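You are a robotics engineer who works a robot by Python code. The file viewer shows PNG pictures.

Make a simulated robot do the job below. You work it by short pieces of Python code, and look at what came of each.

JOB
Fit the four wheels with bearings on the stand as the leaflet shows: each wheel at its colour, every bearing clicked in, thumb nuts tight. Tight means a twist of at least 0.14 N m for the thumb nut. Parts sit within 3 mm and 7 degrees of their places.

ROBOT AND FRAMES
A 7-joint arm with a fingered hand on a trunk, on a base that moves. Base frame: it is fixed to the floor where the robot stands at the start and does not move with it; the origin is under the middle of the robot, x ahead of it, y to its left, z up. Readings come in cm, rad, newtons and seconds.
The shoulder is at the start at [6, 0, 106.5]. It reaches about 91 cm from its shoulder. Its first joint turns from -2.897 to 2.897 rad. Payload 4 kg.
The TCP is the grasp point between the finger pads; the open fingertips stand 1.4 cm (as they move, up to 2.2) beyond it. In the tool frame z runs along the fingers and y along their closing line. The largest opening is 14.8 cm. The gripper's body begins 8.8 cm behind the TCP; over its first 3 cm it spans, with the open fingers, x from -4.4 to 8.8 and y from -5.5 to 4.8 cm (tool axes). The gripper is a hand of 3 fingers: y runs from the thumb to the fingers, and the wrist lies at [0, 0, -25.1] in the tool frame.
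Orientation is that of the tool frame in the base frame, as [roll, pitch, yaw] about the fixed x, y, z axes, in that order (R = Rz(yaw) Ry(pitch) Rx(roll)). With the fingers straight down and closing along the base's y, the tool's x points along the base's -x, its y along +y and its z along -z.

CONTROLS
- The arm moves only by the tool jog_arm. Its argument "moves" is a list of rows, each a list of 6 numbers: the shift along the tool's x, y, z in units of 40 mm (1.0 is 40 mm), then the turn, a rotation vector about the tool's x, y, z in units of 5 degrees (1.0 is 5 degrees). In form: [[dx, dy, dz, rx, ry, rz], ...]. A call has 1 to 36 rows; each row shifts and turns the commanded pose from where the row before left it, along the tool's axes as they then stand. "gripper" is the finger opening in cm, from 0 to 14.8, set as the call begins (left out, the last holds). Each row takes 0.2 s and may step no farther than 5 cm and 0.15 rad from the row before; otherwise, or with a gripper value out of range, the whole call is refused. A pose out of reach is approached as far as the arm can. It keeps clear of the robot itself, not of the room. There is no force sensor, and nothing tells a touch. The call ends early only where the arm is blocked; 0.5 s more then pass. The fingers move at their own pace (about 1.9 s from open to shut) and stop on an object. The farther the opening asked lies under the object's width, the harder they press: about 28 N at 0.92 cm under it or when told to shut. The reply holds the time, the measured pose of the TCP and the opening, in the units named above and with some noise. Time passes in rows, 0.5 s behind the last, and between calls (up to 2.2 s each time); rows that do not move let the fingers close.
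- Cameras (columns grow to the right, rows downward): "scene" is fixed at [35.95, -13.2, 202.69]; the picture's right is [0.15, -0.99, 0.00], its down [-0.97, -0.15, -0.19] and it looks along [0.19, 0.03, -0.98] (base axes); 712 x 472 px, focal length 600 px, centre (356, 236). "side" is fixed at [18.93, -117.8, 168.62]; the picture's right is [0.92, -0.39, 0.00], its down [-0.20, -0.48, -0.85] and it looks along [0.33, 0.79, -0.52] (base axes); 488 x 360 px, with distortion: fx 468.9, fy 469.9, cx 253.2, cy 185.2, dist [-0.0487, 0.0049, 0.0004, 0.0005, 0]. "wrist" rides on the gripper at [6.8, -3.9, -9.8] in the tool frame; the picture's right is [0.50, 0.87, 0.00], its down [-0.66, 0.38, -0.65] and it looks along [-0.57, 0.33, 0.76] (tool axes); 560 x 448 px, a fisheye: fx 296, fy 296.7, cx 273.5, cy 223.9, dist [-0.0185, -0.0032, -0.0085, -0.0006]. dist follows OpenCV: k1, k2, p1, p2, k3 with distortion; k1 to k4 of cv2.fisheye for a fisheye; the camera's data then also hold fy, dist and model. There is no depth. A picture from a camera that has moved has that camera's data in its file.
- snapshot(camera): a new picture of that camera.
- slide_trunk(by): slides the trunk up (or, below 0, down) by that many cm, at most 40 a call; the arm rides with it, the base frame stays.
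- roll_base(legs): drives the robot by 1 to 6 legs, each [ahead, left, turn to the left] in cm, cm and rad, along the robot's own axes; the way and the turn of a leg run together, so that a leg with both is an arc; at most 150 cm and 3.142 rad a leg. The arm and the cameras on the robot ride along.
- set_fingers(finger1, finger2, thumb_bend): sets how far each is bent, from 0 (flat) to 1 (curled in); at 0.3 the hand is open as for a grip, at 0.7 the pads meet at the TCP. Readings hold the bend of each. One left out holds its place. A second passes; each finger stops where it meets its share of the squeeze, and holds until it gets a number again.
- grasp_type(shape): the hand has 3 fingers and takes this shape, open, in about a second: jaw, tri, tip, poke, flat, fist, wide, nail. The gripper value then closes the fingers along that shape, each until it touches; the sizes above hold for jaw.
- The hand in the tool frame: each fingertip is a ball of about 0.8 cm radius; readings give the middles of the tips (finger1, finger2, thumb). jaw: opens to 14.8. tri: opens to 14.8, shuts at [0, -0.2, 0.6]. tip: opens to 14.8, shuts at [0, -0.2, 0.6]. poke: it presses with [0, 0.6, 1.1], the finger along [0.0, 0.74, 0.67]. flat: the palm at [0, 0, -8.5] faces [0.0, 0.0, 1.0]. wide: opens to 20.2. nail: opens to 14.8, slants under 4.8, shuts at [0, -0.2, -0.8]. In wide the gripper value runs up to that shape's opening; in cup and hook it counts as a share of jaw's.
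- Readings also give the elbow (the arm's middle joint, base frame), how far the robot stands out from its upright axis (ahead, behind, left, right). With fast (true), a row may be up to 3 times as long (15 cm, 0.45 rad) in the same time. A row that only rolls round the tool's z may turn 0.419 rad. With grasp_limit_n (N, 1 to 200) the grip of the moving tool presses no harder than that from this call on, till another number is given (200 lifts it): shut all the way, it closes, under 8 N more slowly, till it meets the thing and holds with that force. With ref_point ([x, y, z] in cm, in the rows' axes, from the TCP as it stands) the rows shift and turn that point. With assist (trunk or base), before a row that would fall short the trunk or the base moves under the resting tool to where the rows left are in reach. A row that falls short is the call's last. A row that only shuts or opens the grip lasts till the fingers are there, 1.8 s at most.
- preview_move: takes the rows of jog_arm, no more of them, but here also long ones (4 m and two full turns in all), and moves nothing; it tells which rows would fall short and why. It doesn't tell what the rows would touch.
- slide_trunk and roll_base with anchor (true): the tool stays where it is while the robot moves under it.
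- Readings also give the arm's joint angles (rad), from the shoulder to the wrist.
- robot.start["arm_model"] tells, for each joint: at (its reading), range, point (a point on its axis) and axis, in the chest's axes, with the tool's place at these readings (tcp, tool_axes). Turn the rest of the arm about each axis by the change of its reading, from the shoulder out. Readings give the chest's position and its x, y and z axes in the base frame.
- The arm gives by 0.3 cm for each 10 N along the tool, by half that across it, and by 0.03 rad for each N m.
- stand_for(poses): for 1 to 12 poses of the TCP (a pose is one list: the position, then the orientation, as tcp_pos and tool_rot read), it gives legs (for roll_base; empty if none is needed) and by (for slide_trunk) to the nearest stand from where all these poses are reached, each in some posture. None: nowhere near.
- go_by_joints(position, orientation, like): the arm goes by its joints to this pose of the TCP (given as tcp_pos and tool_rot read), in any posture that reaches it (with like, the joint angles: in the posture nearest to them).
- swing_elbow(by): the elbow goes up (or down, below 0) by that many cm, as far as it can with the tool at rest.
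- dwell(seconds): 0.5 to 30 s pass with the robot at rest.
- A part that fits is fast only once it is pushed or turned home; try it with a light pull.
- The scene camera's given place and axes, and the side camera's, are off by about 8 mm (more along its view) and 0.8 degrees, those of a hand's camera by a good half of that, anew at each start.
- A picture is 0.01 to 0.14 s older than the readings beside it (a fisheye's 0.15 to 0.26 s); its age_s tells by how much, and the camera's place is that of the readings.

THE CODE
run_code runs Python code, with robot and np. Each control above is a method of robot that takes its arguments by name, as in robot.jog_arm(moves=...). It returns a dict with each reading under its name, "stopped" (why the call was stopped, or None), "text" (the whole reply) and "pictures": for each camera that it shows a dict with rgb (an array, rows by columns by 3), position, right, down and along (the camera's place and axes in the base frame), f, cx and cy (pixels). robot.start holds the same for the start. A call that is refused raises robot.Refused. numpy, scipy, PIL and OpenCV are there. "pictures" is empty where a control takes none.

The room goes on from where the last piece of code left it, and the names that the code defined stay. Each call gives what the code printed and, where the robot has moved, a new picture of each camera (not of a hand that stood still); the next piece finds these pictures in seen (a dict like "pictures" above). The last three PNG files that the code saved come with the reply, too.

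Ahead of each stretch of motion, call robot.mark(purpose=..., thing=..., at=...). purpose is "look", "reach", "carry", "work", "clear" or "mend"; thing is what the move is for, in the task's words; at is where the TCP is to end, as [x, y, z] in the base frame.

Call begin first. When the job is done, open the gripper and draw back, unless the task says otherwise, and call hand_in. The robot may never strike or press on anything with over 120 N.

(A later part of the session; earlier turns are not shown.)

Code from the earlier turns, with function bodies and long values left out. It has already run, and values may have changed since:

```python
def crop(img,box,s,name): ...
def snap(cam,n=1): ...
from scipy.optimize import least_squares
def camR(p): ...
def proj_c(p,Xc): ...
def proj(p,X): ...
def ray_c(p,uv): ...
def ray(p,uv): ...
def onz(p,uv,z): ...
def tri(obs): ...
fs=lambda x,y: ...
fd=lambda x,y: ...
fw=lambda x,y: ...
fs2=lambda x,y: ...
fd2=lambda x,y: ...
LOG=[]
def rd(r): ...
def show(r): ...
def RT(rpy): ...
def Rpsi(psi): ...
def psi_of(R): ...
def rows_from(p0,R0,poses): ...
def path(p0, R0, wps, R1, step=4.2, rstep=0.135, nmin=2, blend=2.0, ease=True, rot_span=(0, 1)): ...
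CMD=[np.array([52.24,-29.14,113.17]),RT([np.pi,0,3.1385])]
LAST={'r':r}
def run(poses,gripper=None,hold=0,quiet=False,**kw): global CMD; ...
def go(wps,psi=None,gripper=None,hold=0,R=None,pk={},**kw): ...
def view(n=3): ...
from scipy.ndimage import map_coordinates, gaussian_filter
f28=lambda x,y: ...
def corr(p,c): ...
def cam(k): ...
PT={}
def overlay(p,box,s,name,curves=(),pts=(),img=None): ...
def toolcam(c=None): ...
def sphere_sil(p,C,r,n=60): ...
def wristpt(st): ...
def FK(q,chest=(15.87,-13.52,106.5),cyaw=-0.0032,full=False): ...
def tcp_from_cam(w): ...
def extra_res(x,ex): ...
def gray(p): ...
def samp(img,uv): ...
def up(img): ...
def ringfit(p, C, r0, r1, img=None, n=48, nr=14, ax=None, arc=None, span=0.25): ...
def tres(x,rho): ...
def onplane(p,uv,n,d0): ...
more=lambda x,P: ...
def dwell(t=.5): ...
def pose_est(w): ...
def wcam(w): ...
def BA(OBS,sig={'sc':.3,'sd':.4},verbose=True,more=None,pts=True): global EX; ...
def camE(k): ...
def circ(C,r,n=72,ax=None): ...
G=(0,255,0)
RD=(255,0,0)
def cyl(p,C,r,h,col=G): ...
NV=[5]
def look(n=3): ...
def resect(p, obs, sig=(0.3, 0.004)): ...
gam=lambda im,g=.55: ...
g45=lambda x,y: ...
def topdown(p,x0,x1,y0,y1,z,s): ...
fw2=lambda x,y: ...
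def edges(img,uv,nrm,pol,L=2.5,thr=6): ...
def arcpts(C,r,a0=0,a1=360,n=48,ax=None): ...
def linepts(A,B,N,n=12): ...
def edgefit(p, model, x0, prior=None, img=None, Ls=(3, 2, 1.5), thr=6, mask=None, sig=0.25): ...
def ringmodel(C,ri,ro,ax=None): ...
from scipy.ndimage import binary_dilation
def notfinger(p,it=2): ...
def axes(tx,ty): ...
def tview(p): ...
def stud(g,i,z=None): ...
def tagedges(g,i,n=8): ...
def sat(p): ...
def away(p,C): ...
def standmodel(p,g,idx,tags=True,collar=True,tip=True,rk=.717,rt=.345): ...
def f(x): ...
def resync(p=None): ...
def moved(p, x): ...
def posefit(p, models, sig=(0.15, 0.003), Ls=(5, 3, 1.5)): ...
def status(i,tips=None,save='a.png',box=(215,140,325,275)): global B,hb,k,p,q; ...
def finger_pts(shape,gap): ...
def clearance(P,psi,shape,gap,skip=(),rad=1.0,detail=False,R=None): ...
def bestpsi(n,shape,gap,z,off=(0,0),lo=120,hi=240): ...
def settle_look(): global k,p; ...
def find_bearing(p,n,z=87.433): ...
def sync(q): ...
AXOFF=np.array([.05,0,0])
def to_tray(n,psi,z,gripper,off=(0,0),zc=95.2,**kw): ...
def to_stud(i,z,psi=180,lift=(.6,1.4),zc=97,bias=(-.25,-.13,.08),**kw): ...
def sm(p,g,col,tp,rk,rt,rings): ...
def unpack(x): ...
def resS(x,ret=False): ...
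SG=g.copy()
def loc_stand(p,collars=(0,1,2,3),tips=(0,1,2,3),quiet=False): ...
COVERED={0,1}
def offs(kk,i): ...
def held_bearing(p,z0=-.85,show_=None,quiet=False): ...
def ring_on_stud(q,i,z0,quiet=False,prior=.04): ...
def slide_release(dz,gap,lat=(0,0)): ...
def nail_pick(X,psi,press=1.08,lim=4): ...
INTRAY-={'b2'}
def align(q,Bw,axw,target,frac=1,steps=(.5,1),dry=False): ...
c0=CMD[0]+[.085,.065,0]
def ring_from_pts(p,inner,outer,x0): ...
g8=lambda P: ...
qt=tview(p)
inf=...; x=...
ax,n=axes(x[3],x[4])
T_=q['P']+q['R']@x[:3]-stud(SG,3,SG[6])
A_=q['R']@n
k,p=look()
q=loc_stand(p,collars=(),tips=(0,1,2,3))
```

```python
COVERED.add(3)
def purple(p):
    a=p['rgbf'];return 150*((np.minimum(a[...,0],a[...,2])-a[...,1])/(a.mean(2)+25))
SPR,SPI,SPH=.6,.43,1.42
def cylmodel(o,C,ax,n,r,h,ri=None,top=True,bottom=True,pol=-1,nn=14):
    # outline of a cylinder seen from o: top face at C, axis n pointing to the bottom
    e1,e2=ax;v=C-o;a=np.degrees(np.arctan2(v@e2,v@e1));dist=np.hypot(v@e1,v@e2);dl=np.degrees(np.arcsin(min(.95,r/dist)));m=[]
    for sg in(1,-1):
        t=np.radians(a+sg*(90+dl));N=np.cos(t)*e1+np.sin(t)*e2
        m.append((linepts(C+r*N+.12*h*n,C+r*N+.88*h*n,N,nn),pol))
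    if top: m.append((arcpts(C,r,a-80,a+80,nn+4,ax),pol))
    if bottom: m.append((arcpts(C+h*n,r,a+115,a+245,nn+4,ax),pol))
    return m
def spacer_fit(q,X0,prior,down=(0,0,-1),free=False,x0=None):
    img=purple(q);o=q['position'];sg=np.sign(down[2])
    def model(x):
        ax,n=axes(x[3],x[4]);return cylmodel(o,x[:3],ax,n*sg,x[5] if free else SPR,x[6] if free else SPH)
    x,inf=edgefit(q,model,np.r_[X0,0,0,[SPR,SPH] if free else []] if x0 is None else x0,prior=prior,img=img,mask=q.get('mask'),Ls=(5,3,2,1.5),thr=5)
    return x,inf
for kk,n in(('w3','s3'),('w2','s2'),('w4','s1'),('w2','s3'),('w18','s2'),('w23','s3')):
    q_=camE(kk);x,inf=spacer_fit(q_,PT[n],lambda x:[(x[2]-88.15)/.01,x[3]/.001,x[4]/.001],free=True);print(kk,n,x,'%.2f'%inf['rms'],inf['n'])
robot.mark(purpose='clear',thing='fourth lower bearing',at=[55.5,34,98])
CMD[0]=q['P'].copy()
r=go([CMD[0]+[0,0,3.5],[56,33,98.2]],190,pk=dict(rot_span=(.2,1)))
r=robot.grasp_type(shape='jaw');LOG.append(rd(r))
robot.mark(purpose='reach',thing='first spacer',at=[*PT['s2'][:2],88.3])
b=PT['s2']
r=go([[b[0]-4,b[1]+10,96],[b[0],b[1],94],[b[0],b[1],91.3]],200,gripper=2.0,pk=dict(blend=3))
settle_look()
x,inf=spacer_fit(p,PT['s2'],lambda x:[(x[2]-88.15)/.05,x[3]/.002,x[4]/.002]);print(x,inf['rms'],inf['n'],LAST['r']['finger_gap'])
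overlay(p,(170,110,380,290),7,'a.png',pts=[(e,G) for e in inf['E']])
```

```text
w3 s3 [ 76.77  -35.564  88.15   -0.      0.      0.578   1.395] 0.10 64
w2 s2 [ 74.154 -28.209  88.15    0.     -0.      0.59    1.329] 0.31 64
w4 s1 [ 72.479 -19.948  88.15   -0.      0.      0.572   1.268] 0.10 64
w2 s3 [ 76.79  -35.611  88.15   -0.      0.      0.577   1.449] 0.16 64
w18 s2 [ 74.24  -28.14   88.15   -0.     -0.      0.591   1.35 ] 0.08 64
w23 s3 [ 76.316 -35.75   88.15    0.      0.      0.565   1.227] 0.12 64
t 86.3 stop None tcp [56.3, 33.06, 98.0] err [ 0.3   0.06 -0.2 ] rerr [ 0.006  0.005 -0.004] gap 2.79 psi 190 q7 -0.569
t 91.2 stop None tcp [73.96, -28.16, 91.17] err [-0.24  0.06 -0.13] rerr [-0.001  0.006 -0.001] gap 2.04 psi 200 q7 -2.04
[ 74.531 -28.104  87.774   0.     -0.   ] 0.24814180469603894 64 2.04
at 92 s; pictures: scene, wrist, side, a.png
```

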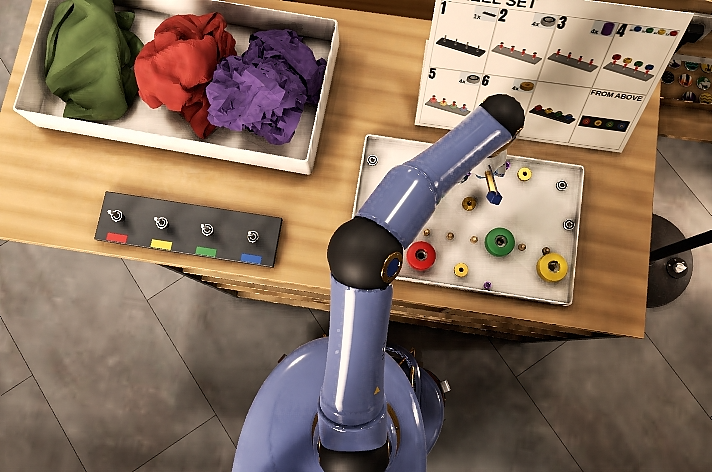

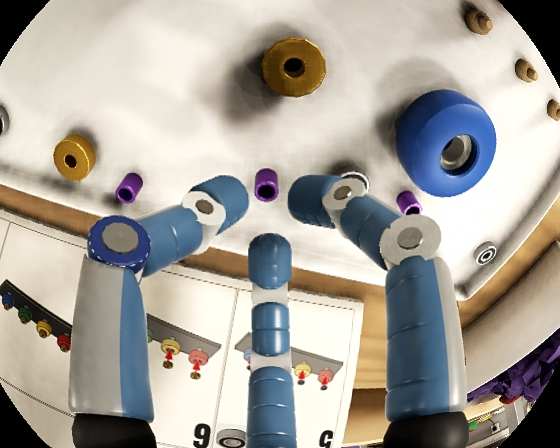

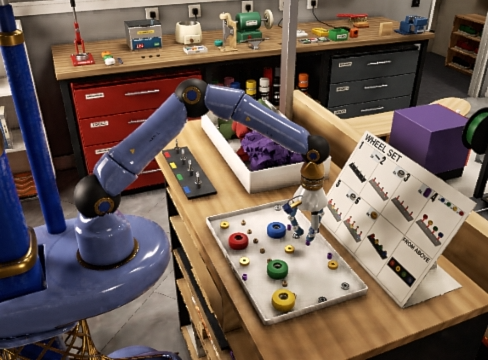

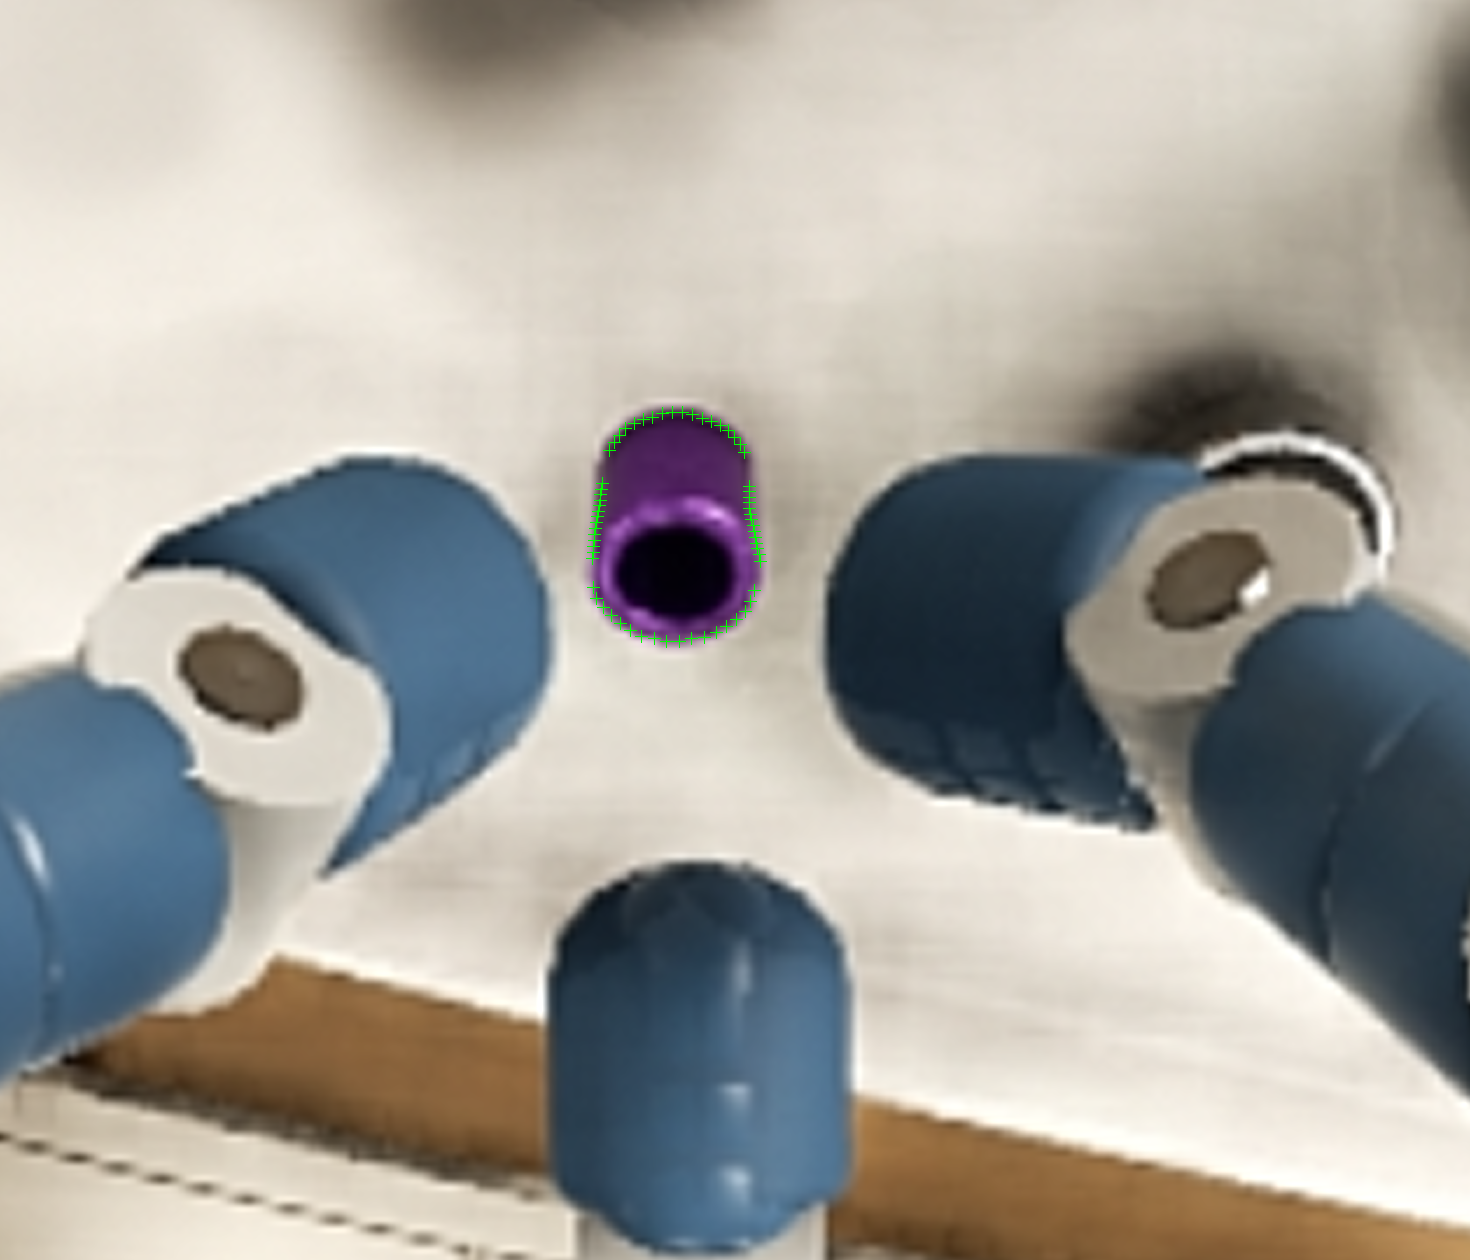

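```python
SPR,SPH=.582,1.33
def find_spacer(p,n):
    p['mask']=notfinger2(p)
    x,inf=spacer_fit(p,PT[n],lambda x:[(x[2]-88.15)/.003,x[3]/.001,x[4]/.001]);print('spacer',x[:3],'vs map',x[:3]-PT[n],'rel',x[:3]-p['P'],'rms %.2f'%inf['rms'],inf['n']);return x[:3],inf
def notfinger2(p,it=2):
    a=p['rgbf'];m=(a[...,2]-a[...,0]>14)&(a[...,1]>a[...,0]+4);return ~binary_dilation(m,iterations=it)
GC=np.array([.03,-.07,0])
def jaw_pick(X,psi,z,lim=5,steps=(.45,.8,1),gc=True):
    R=Rpsi(psi);c0=CMD[0].copy();t=np.r_[X[:2],z]-(R@GC if gc else 0);dz=t[2]-c0[2]
    run([(np.r_[t[:2],c0[2]+dz*u],R) for u in steps])
    r=run([],gripper=0,hold=1,grasp_limit_n=lim)
    r=dwell();print('gap',r['finger_gap'],r['fingertips']);return r
X,inf=find_spacer(p,'s2')
CMD[0]=p['P'].copy()
r=jaw_pick(X,200,88.15)
k,p=look()
def held_spacer(p,z0=0.,gc=GC,sig=(.05,.3),show_=None,x0=None):
    q=tview(p);q['mask']=notfinger2(p);img=purple(q);o=q['position']
    x,inf=edgefit(q,lambda x:[(arcpts(x[:3],.43,n=32),1)],[gc[0],gc[1],z0],prior=lambda x:np.r_[(x[:2]-gc[:2])/.15,(x[2]-z0)/.3],Ls=(6,4,2),thr=3,mask=q['mask'])
    print('bore',x,inf['n'],inf['rms'])
    return x
hs=held_spacer(p)
overlay(p,(225,175,315,265),12,'a.png',img=gam(p['rgbf'],.7))
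```

```text
spacer [ 74.276 -28.187  88.151] vs map [0.076 0.033 0.001] rel [ 0.329 -0.091 -3.04 ] rms 0.31 64
t 92.7 stop None tcp [74.3, -28.15, 88.04] err [-0.017 -0.027 -0.11 ] rerr [ 0.002 -0.001 -0.   ] gap 2.04 psi 200 q7 -2.054
t 94.0 stop None tcp [74.29, -28.14, 88.06] err [-0.027 -0.017 -0.09 ] rerr [ 0.002 -0.001 -0.   ] gap 0.81 psi 200 q7 -2.054
gap 0.86 [[1.0, 0.55, 0.53], [-1.12, 0.56, 0.57], [0.1, -1.22, 0.48]]
bore [ 0.1   -0.043 -0.183] 29 0.26069493641602837
at 95 s; pictures: scene, wrist, side, a.png
```

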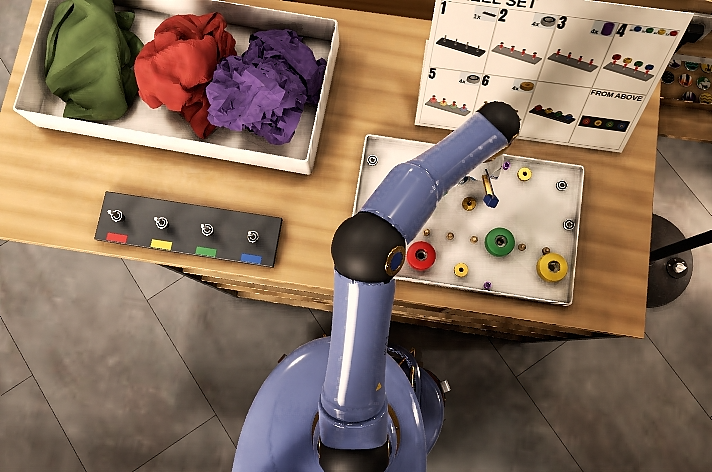

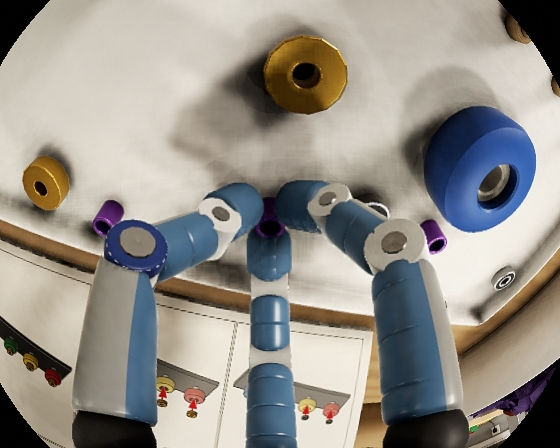

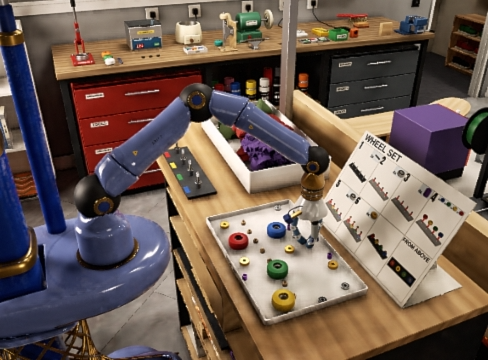

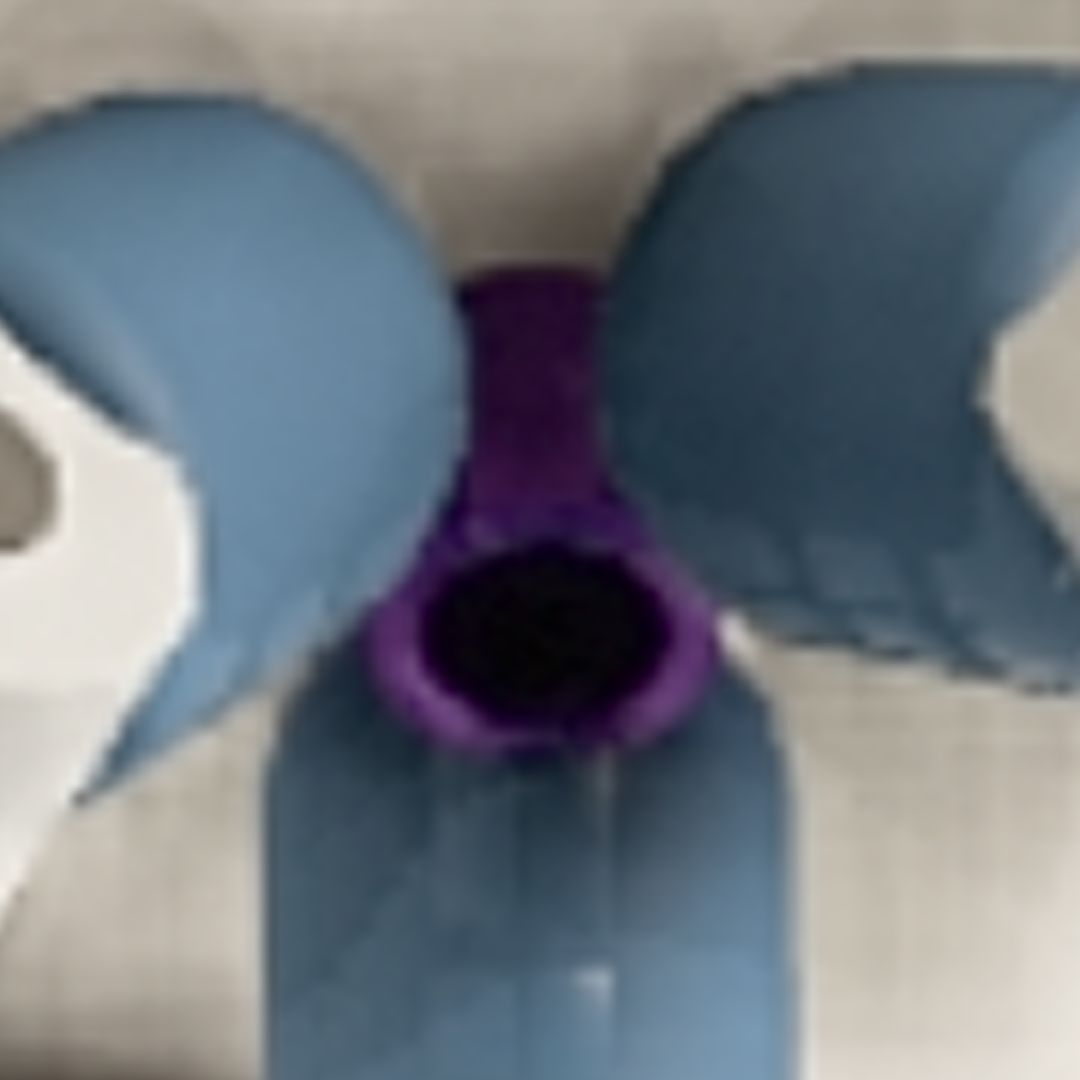

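```python
def bluech(p): 
    a=p['rgbf'];return 60*np.log(a[...,2]+a[...,0]+25)
def held_spacer(p,ztop,sz=.04,quiet=False,gc=None,save=None):
    q=tview(p);o=q['position'];mk=notfinger2(p,1)
    u=proj(q,[0.04,-.03,ztop])[0].astype(int);g=gaussian_filter(p['rgbf'].mean(2),2.5)[u[1]-16:u[1]+17,u[0]-12:u[0]+13];j,i=np.unravel_index(g.argmin(),g.shape)
    X0=onplane(q,[u[0]-12+i,u[1]-16+j],np.array([0,0,1.]),ztop)[0]
    xb,i1=edgefit(q,lambda x:[(arcpts([x[0],x[1],ztop],x[2],n=32),1)],[X0[0],X0[1],.43],prior=lambda x:[(x[2]-.43)/.02],img=bluech(p),Ls=(5,3,2),thr=3,mask=mk)
    C=np.array([xb[0],xb[1],ztop])
    if gc is not None:   # slide along the line of sight to the grip's middle
        v=C-o;e=np.array([.866,-.5,0]);C=o+v*((gc-o)@e)/(v@e)
    def model(x):
        ax,n=axes(x[0],x[1]);return cylmodel(o,C,ax,n,SPR,SPH,top=False)
    x,i2=edgefit(q,model,[0,0],prior=lambda x:np.array(x)/.1,img=purple(q),mask=mk,Ls=(4,3,2),thr=6)
    ax,n=axes(*x)
    if not quiet: print('spacer top',C,'bore r %.3f'%xb[2],i1['n'],'tilt',x,'sd',i2['sd'],i2['n'])
    if save: overlay(q,(235,175,305,255),12,save,img=gam(p['rgbf'],.6),pts=[(e,G) for e in np.vstack([i1['E'],i2['E']])],curves=[(proj(q,circ(C+SPH*n,SPR,ax=ax)),RD),(proj(q,circ(C,.6,ax=ax)),RD)])
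    return C,n
C,n=held_spacer(p,88.15*-1+p['P'][2],save='b.png');ZT=C[2]
INTRAY-={'s2'}
robot.mark(purpose='carry',thing='first spacer',at=list(stud(SG,3,91.4)))
r=to_stud(3,95.5,lift=(.7,1.8),zc=98,bias=(-.15,.08,-.05))
settle_look();q=loc_stand(p,tips=(0,1,2))
C,n=held_spacer(p,ZT,save='a.png')
B=q['P']+q['R']@(C+1.4*n);print('P',q['P'],'bottom off',B-stud(SG,3,SG[6])-AXOFF,'axis',q['R']@n)
```

```text
spacer top [ 0.065 -0.025 -0.132] bore r 0.415 32 tilt [0.032 0.036] sd [0.029 0.022] 7
t 99.5 stop None tcp [54.88, 38.45, 95.34] err [ 0.234  0.083 -0.11 ] rerr [0.004 0.004 0.002] gap 0.96 psi 180 q7 -0.288
pose fix [-0.084 -0.175 -0.063 -0.002 -0.009 -0.001] sd [0.02  0.011 0.017] n 166 rms 0.17
spacer top [ 0.001 -0.021 -0.132] bore r 0.409 30 tilt [-0.044  0.131] sd [0.047 0.045] 8
P [54.773 38.314 95.306] bottom off [-0.155  0.161  0.564] axis [-0.086  0.109 -0.99 ]
at 100 s; pictures: scene, wrist, side, b.png, a.png
```

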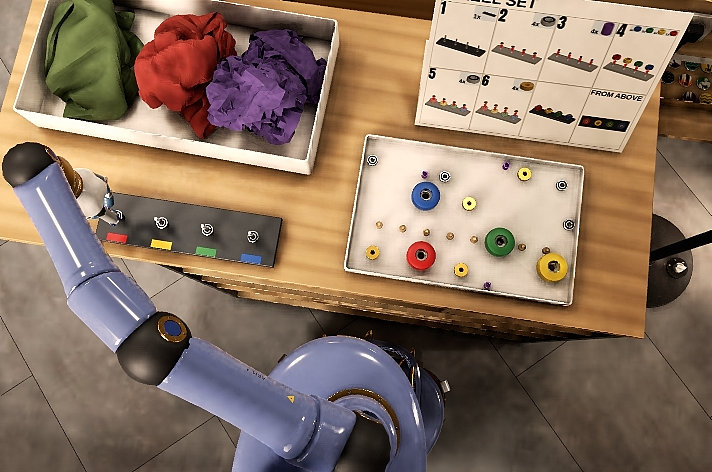

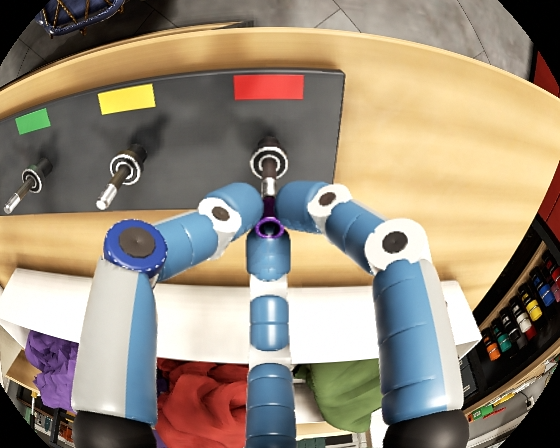

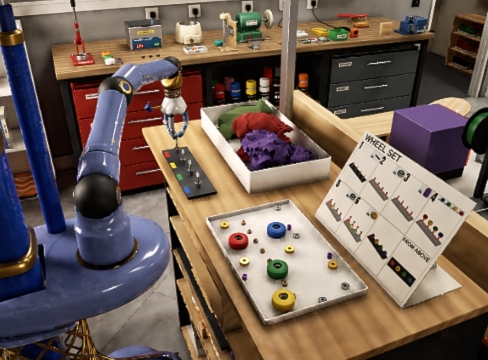

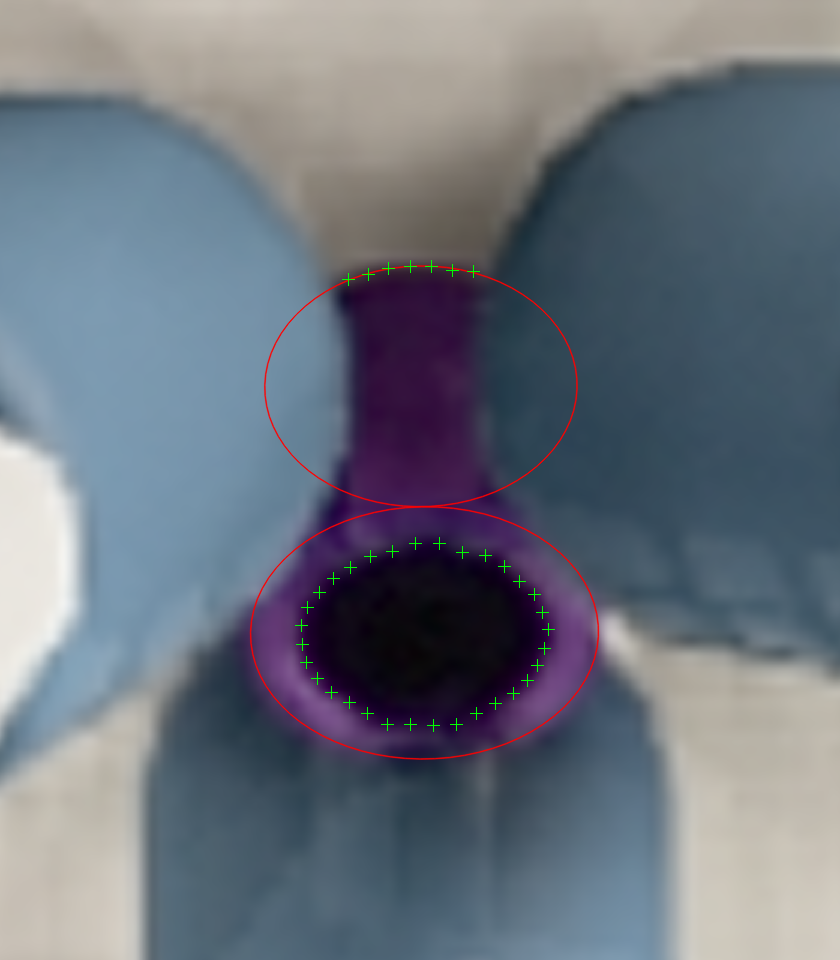

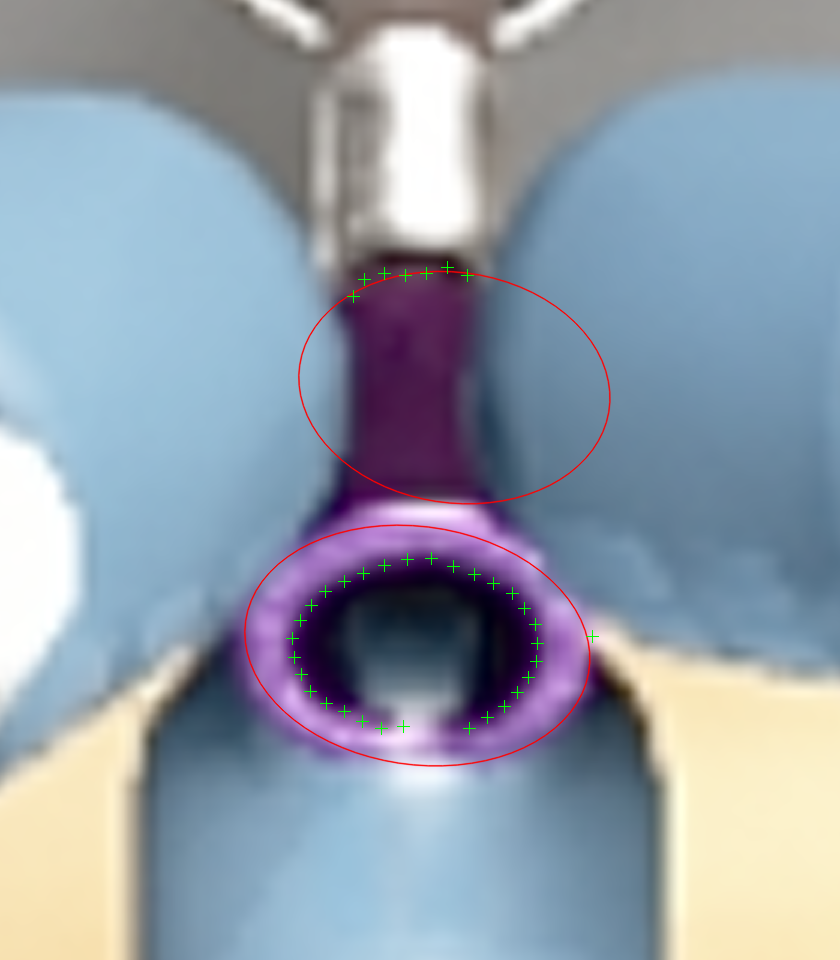

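```python
def rob(r,c): return np.sign(r)*c*np.sqrt(np.log1p((r/c)**2))
def collect(q,m,img,mask,L,thr):
    X=np.vstack([a[0][0] for a in m]);N=np.vstack([a[0][1] for a in m]);T=np.vstack([a[0][2] for a in m]);pol=np.concatenate([np.full(len(a[0][0]),a[1]) for a in m])
    uv=proj(q,X);t=proj(q,X+.01*T)-uv;t/=np.linalg.norm(t,axis=1)[:,None];nrm=np.c_[t[:,1],-t[:,0]];nrm*=np.sign(((proj(q,X+.01*N)-uv)*nrm).sum(1))[:,None]
    d,g,ok=edges(img,uv,nrm,pol,L,thr);ok&=(uv[:,0]>4)&(uv[:,0]<555)&(uv[:,1]>4)&(uv[:,1]<443)&(np.hypot(uv[:,0]-273.5,uv[:,1]-223.9)<290)
    E=uv+d[:,None]*nrm
    if mask is not None: ok&=samp(mask.astype(np.float32),E)>.5
    return X,E,nrm,ok
def posefit(p,models,sig=(.15,.0012),Ls=(6,3,1.5)):
    x=np.zeros(6)
    for L in Ls:
        q=moved(p,x);c=[collect(q,m,img,mask,L,12) for m,img,mask in models if m]
        X,E,Nn=[np.vstack([a[j][a[3]] for a in c]) for j in range(3)]
        f=lambda x:np.r_[rob(((proj(moved(p,x),X)-E)*Nn).sum(1)/.6,1.5 if L>2 else .8),x[:3]/sig[0],x[3:]/sig[1]]
        s=least_squares(f,x);x=s.x
    q=moved(p,x);q['fit']=dict(x=x,n=len(X),rms=1.48*np.median(np.abs(s.fun[:-6]))*.6,sd=np.sqrt(np.diag(np.linalg.pinv(s.jac.T@s.jac))),E=E);return q
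def multifit(q,model,x0,prior,Ls=(3,2,1.5)):
    # model(x) -> list of (edge sets, image, mask, threshold, sigma)
    x=np.array(x0,float)
    for L in Ls:
        c=[collect(q,m,img,mask,L,thr)+(sg,) for m,img,mask,thr,sg in model(x)]
        def f(x):
            out=[]
            for (m,*_),(X,E,nrm,ok,sg) in zip(model(x),c):
                U=proj(q,np.vstack([a[0][0] for a in m]));out.append(rob((((U-E)*nrm).sum(1)/sg)[ok],1.5))
            return np.concatenate(out+[np.atleast_1d(prior(x))])
        s=least_squares(f,x);x=s.x
    return x,dict(E=np.vstack([a[1][a[3]] for a in c]),n=[int(a[3].sum()) for a in c],sd=np.sqrt(np.diag(np.linalg.pinv(s.jac.T@s.jac))),cost=s.cost)
def held_spacer(p,ztop,gc,sgc=.03,sz=.08,save=None,quiet=False,zc=.55):
    q=tview(p);o=q['position'];mk=notfinger2(p,1);pu=purple(q);bl=bluech(p)
    u=proj(q,[gc[0],gc[1],ztop])[0].astype(int);g=gaussian_filter(np.where(notfinger2(p,1),p['rgbf'].mean(2),0)*1.,2.5)
    X0=np.array([gc[0],gc[1],ztop])
    xb,i1=edgefit(q,lambda x:[(arcpts([x[0],x[1],ztop],.415,n=32),1)],X0[:2],img=bl,Ls=(6,4,2),thr=3,mask=mk)
    def model(x):
        ax,n=axes(x[3],x[4]);C=x[:3];v=C-o;a=np.degrees(np.arctan2(v@ax[1],v@ax[0]))
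        return [([(arcpts(C,x[5],n=40,ax=ax),1)],bl,mk,3,.3),([(arcpts(C,.6+x[6],a-125,a+125,30,ax),-1)],pu,None,5,.5),([(arcpts(C+1.36*n,.582,a+150,a+210,9,ax),-1)],pu,None,6,.5)]
    def prior(x):
        ax,n=axes(x[3],x[4]);M=x[:3]+n*(zc-x[2])/n[2]
        return np.r_[(M[:2]-gc[:2])/sgc,(x[2]-ztop)/sz,x[3:5]/.15,(x[5]-.415)/.015,x[6]/.02]
    x,inf=multifit(q,model,[xb[0],xb[1],ztop,0,0,.415,0],prior)
    ax,n=axes(x[3],x[4]);C=x[:3]
    if not quiet: print('spacer top',C,'tilt',x[3:5],'radii',x[5:],'sd',inf['sd'][:5],inf['n'],'bottom',C+1.4*n)
    if save: overlay(q,(235,175,305,255),10,save,img=gam(p['rgbf'],.6),pts=[(e,G) for e in inf['E']],curves=[(proj(q,circ(C+1.36*n,SPR,ax=ax)),RD),(proj(q,circ(C,.6,ax=ax)),RD)])
    return C,n
kp='w%d'%(NV[0]-2)
C0,n0=held_spacer(cam(kp),-.13,np.array([.05,-.03]),save='b.png')
q=loc_stand(p,tips=(0,1,2))
C,n=held_spacer(p,-.13,np.array([.04,-.04]),save='a.png')
B=q['P']+q['R']@(C+1.4*n);print('P',q['P'],'bottom off',B-stud(SG,3,SG[6])-AXOFF,'axis',q['R']@n)
```

```text
spacer top [ 0.038 -0.012 -0.102] tilt [0.034 0.021] radii [0.421 0.012] sd [0.024 0.014 0.031 0.013 0.011] [40, 29, 8] bottom [ 0.066 -0.06   1.297]
pose fix [-0.029 -0.187 -0.068 -0.    -0.    -0.   ] sd [0.011 0.01  0.019] n 165 rms 0.21
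spacer top [-0.013 -0.014 -0.115] tilt [0.03  0.068] radii [0.42  0.027] sd [0.023 0.013 0.03  0.013 0.012] [39, 30, 8] bottom [ 0.082 -0.057  1.281]
P [54.828 38.302 95.301] bottom off [-0.07   0.016  0.533] axis [-0.077  0.014 -0.997]
at 100 s; pictures: b.png, a.png
```

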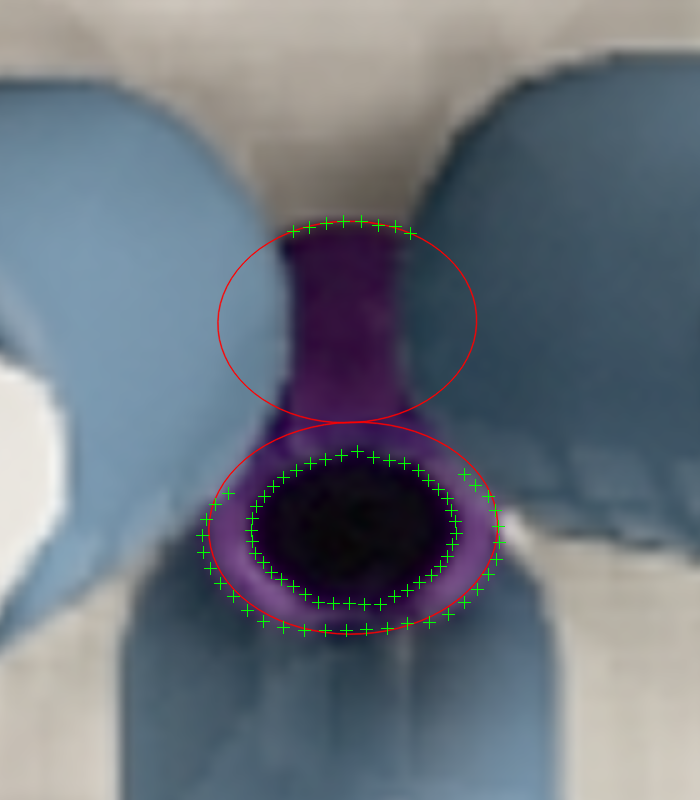

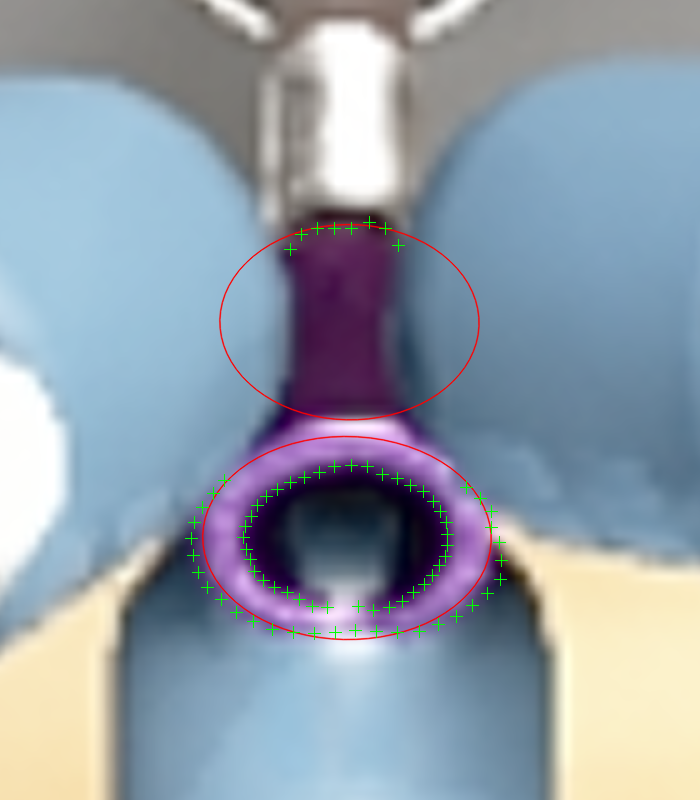

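```python
def sp_status(i,ztop=-.13,gc=np.array([.04,-.04]),zc=.55):
    global q,C,n,B
    settle_look();q=loc_stand(p,tips=[j for j in range(4) if j!=i])
    C,n=held_spacer(p,ztop,gc,save='a.png',zc=zc)
    B=q['P']+q['R']@(C+1.4*n);print('P',q['P'],'P-CMD',q['P']-CMD[0],'bottom off',B-stud(SG,i,SG[6])-AXOFF,'axis',q['R']@n)
CMD[0]=q['P'].copy()
c0=CMD[0]+[.02,0,0]
r=run([(c0-[0,0,z],CMD[1]) for z in(.3,.6,.95,1.4)])
sp_status(3)
```

```text
t 101.2 stop None tcp [54.95, 38.38, 94.07] err [0.102 0.078 0.169] rerr [0.006 0.003 0.001] gap 0.97 psi 180 q7 -0.295
pose fix [-0.075 -0.137 -0.001  0.    -0.    -0.   ] sd [0.01  0.009 0.016] n 158 rms 0.22
spacer top [-0.01  -0.027 -0.121] tilt [0.02  0.034] radii [0.415 0.025] sd [0.024 0.014 0.032 0.013 0.013] [40, 26, 8] bottom [ 0.037 -0.054  1.278]
P [54.945 38.332 94.059] P-CMD [0.097 0.03  0.158] bottom off [ 0.086  0.025 -0.706] axis [-0.042  0.006 -0.999]
at 102 s; pictures: scene, wrist, side, a.png
```

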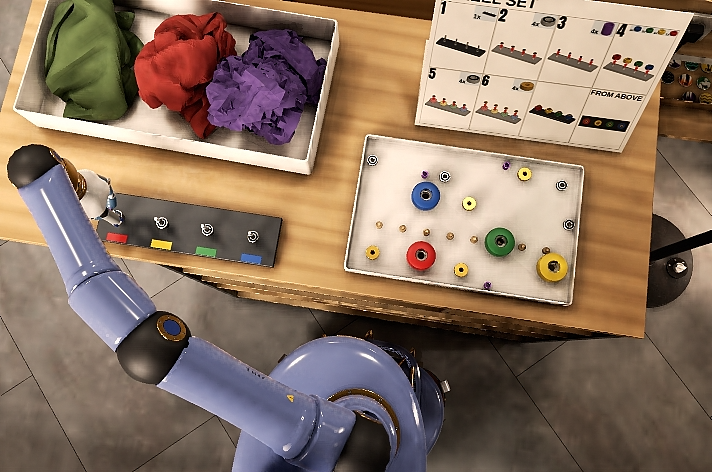

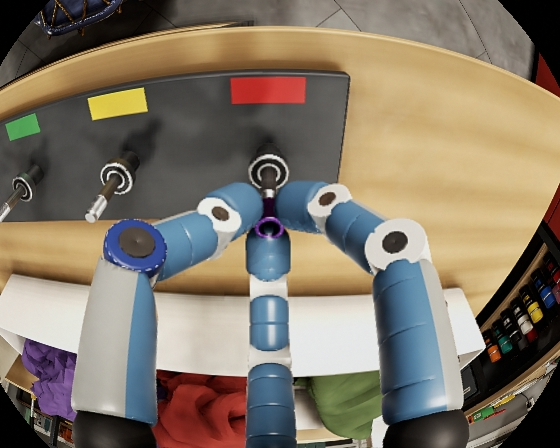

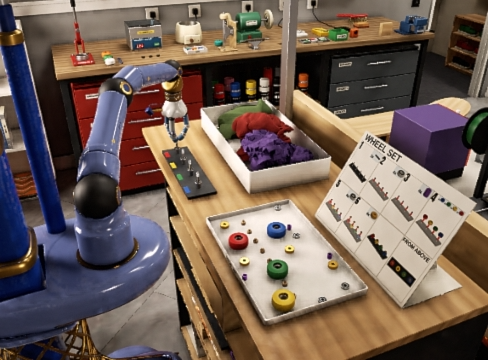

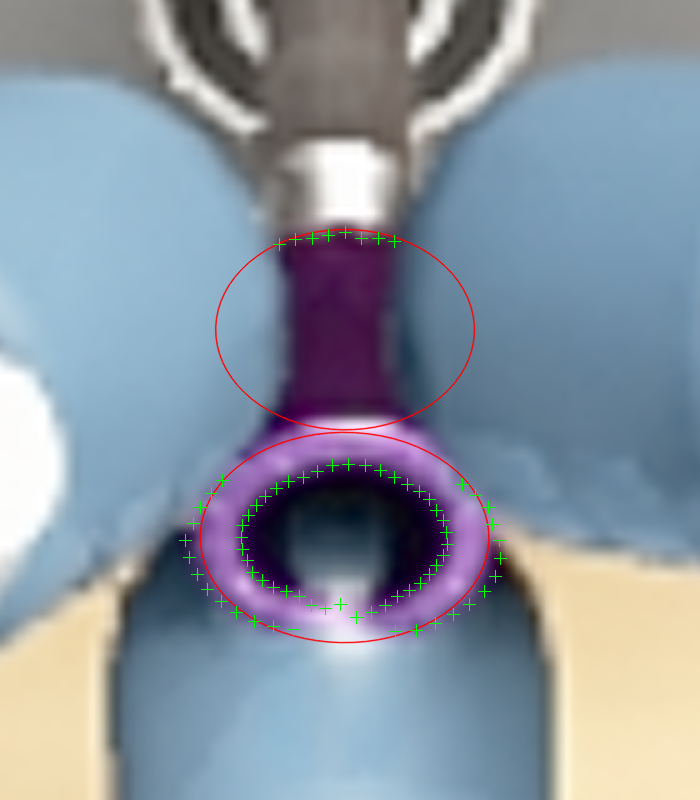

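```python
r=slide_release(2.65,1.9,(-.06,0))
k,p=look(2);q=loc_stand(p,tips=(0,1,2));print(q['P'],q['P']-CMD[0]);CMD[0]=q['P'].copy()
overlay(p,(215,160,325,295),5,'b.png',img=gam(p['rgbf'],.7),curves=[(proj(q,circ(stud(SG,3,SG[5]+2.1)+AXOFF,.6)),RD)])
def to_tray(n,psi,z,gripper,off=(0,0),zc=97,zfree=95.2,**kw):
    b=PT[n][:2]+np.array(off);c0=CMD[0].copy();pre=[]
    if c0[2]<zfree-.3:
        m=int(np.ceil((zfree-c0[2])/2.4));pre=[(np.r_[c0[:2],z_],CMD[1]) for z_ in c0[2]+(zfree-c0[2])*np.linspace(0,1,m+1)[1:]**1.3]
    s=pre[-1][0] if pre else c0
    v=b-s[:2];v/=np.linalg.norm(v)
    ps=pre+path(s,CMD[1],[np.r_[s[:2],zc+.8],np.r_[b-3*v,max(zc-1.5,z+2.5)],np.r_[b,z+1.5],np.r_[b,z]],Rpsi(psi),blend=3,rot_span=(.1,.9))
    return run(ps,gripper=gripper,**kw)
print(bestpsi('s1','jaw',1.8,88.1))
robot.mark(purpose='reach',thing='second spacer',at=[*PT['s1'][:2],88.15])
r=to_tray('s1',188,91.4,1.9,off=(.3,.05))
settle_look();X,inf=find_spacer(p,'s1')
overlay(p,(120,0,420,290),5,'a.png',pts=[(e,G) for e in inf['E']],curves=[(proj(p,circ(np.r_[PT['wb'][:2],z],r_)),RD) for z,r_ in((89.4,1.15),(88.1,2.8))])
```

```text
t 102.8 stop None tcp [54.8, 38.5, 91.44] err [0.012 0.198 0.189] rerr [0.007 0.003 0.001] gap 1.0 psi 180 q7 -0.321
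t 104.1 stop None tcp [54.8, 38.5, 91.46] err [0.012 0.198 0.209] rerr [0.007 0.003 0.001] gap 1.91 psi 180 q7 -0.321
pose fix [-0.005 -0.16   0.049  0.     0.    -0.001] sd [0.008 0.008 0.018] n 116 rms 0.17
[54.912 38.261 91.418] [ 0.123 -0.041  0.167]
(190, np.float64(-0.15), 'wb', [185, 190])
t 108.7 stop None tcp [72.64, -19.6, 91.31] err [-0.13  0.25 -0.09] rerr [-0.001  0.    -0.004] gap 2.0 psi 188 q7 -1.707
spacer [ 72.64  -19.686  88.15 ] vs map [0.17  0.214 0.   ] rel [ 0.028 -0.032 -3.176] rms 0.34 62
at 109 s; pictures: scene, wrist, side, b.png, a.png
```

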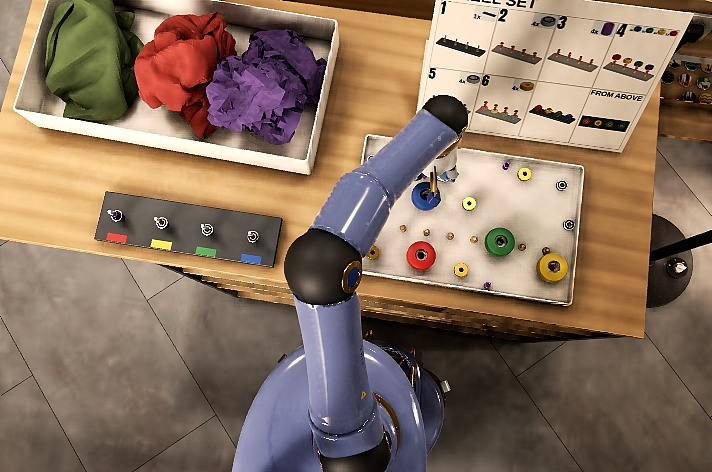

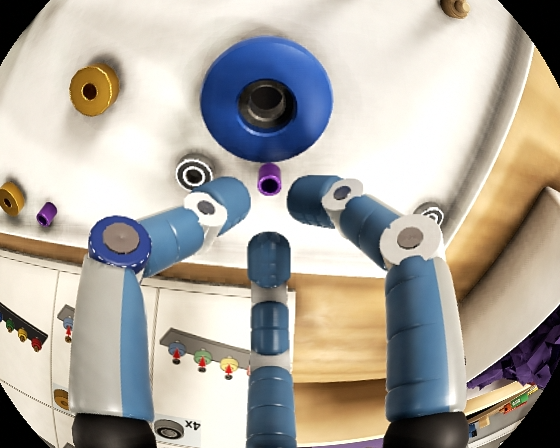

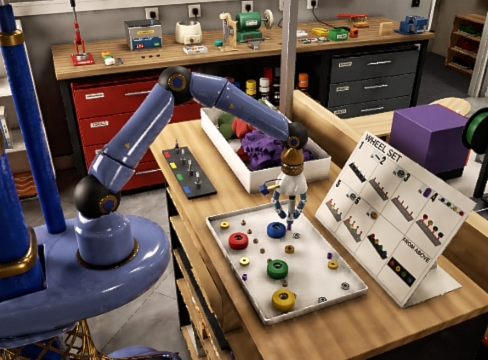

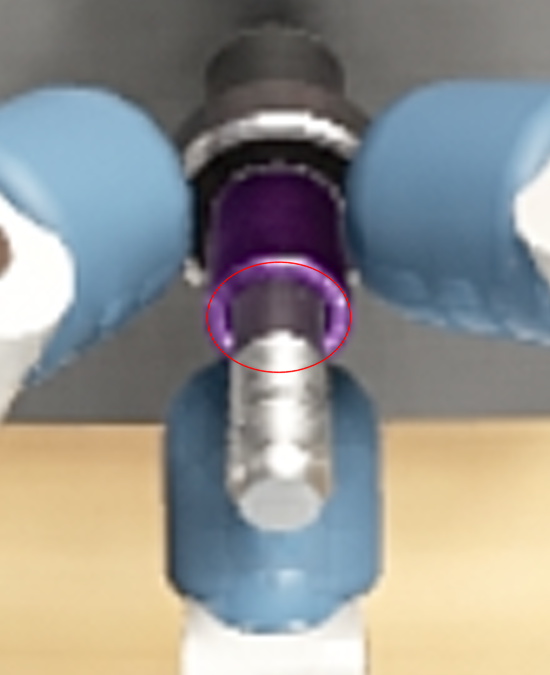

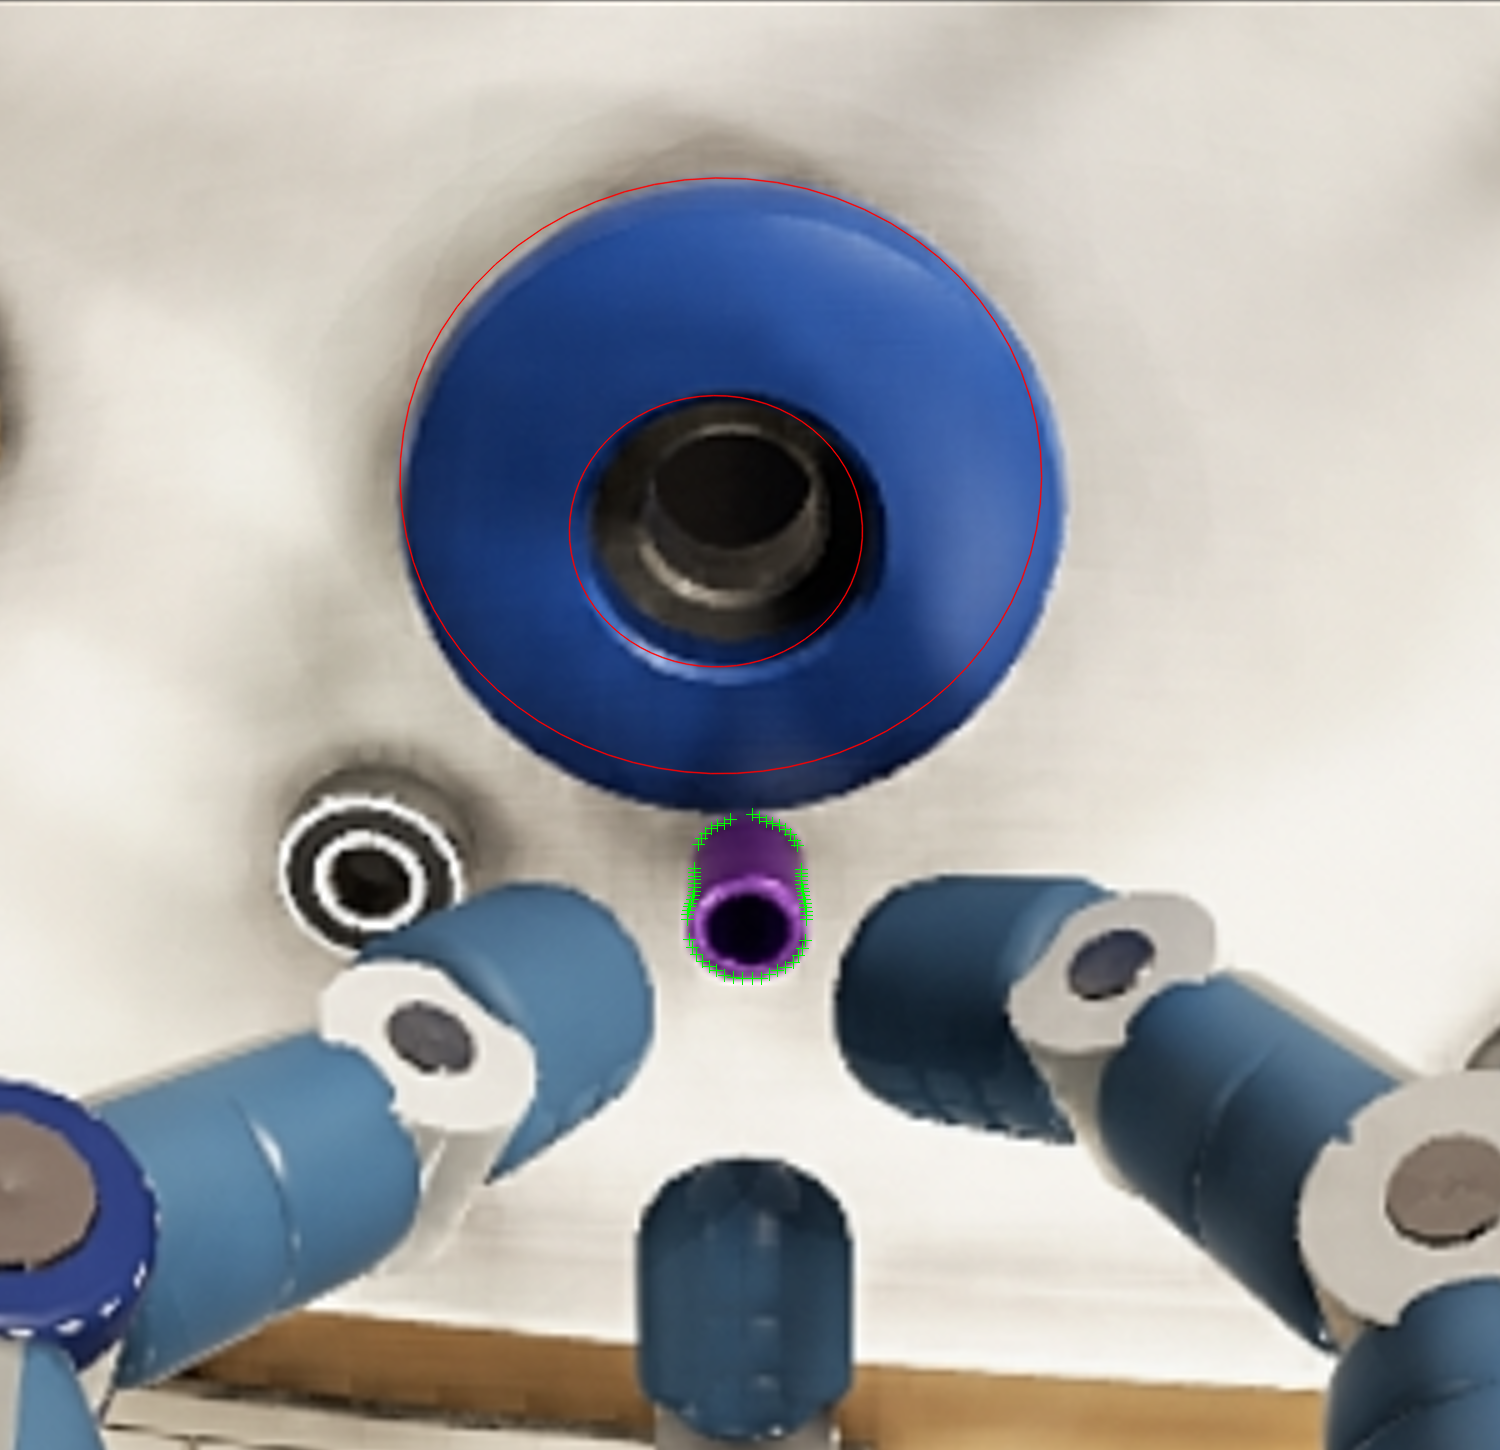

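```python
CMD[0]=p['P'].copy()
r=jaw_pick(X,188,88.17)
k,p=look();ZT=p['P'][2]-88.15;C0,n0=held_spacer(p,ZT,np.array([.04,-.03]),sz=.1,save='b.png')
if .7<r['finger_gap']<1.3:
    INTRAY-={'s1'}
    robot.mark(purpose='carry',thing='second spacer',at=list(stud(SG,2,91.4)))
    r=to_stud(2,95.45,lift=(.7,1.8,3.2),zc=98,bias=(-.2,.05,-.05))
    sp_status(2,C0[2])
```

```text
t 110.2 stop None tcp [72.66, -19.72, 88.22] err [-0.034 -0.088  0.05 ] rerr [-0.001  0.    -0.006] gap 2.0 psi 188 q7 -1.737
t 111.4 stop None tcp [72.67, -19.72, 88.17] err [-0.024 -0.088  0.   ] rerr [-0.001  0.    -0.006] gap 0.92 psi 188 q7 -1.737
gap 0.93 [[0.92, 0.56, 0.5], [-0.92, 0.63, 0.58], [0.08, -1.24, 0.58]]
spacer top [ 0.011 -0.113  0.153] tilt [-0.064  0.058] radii [0.437 0.009] sd [0.025 0.014 0.033 0.019 0.02 ] [33, 17, 0] bottom [ 0.092 -0.024  1.548]
t 116.9 stop None tcp [54.64, 29.35, 95.65] err [ 0.073 -0.072  0.25 ] rerr [ 0.001 -0.003 -0.004] gap 1.04 psi 180 q7 -0.485
pose fix [ 0.037 -0.139 -0.034 -0.001 -0.001  0.001] sd [0.01 0.01 0.01] n 220 rms 0.16
spacer top [ 0.002 -0.093  0.072] tilt [-0.026 -0.013] radii [0.414 0.017] sd [0.025 0.014 0.034 0.015 0.012] [34, 18, 9] bottom [-0.017 -0.058  1.471]
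P [54.674 29.232 95.57 ] P-CMD [ 0.106 -0.19   0.17 ] bottom off [-0.103 -0.197  0.611] axis [ 0.028  0.016 -0.999]
at 117 s; pictures: scene, wrist, side, b.png, a.png
```

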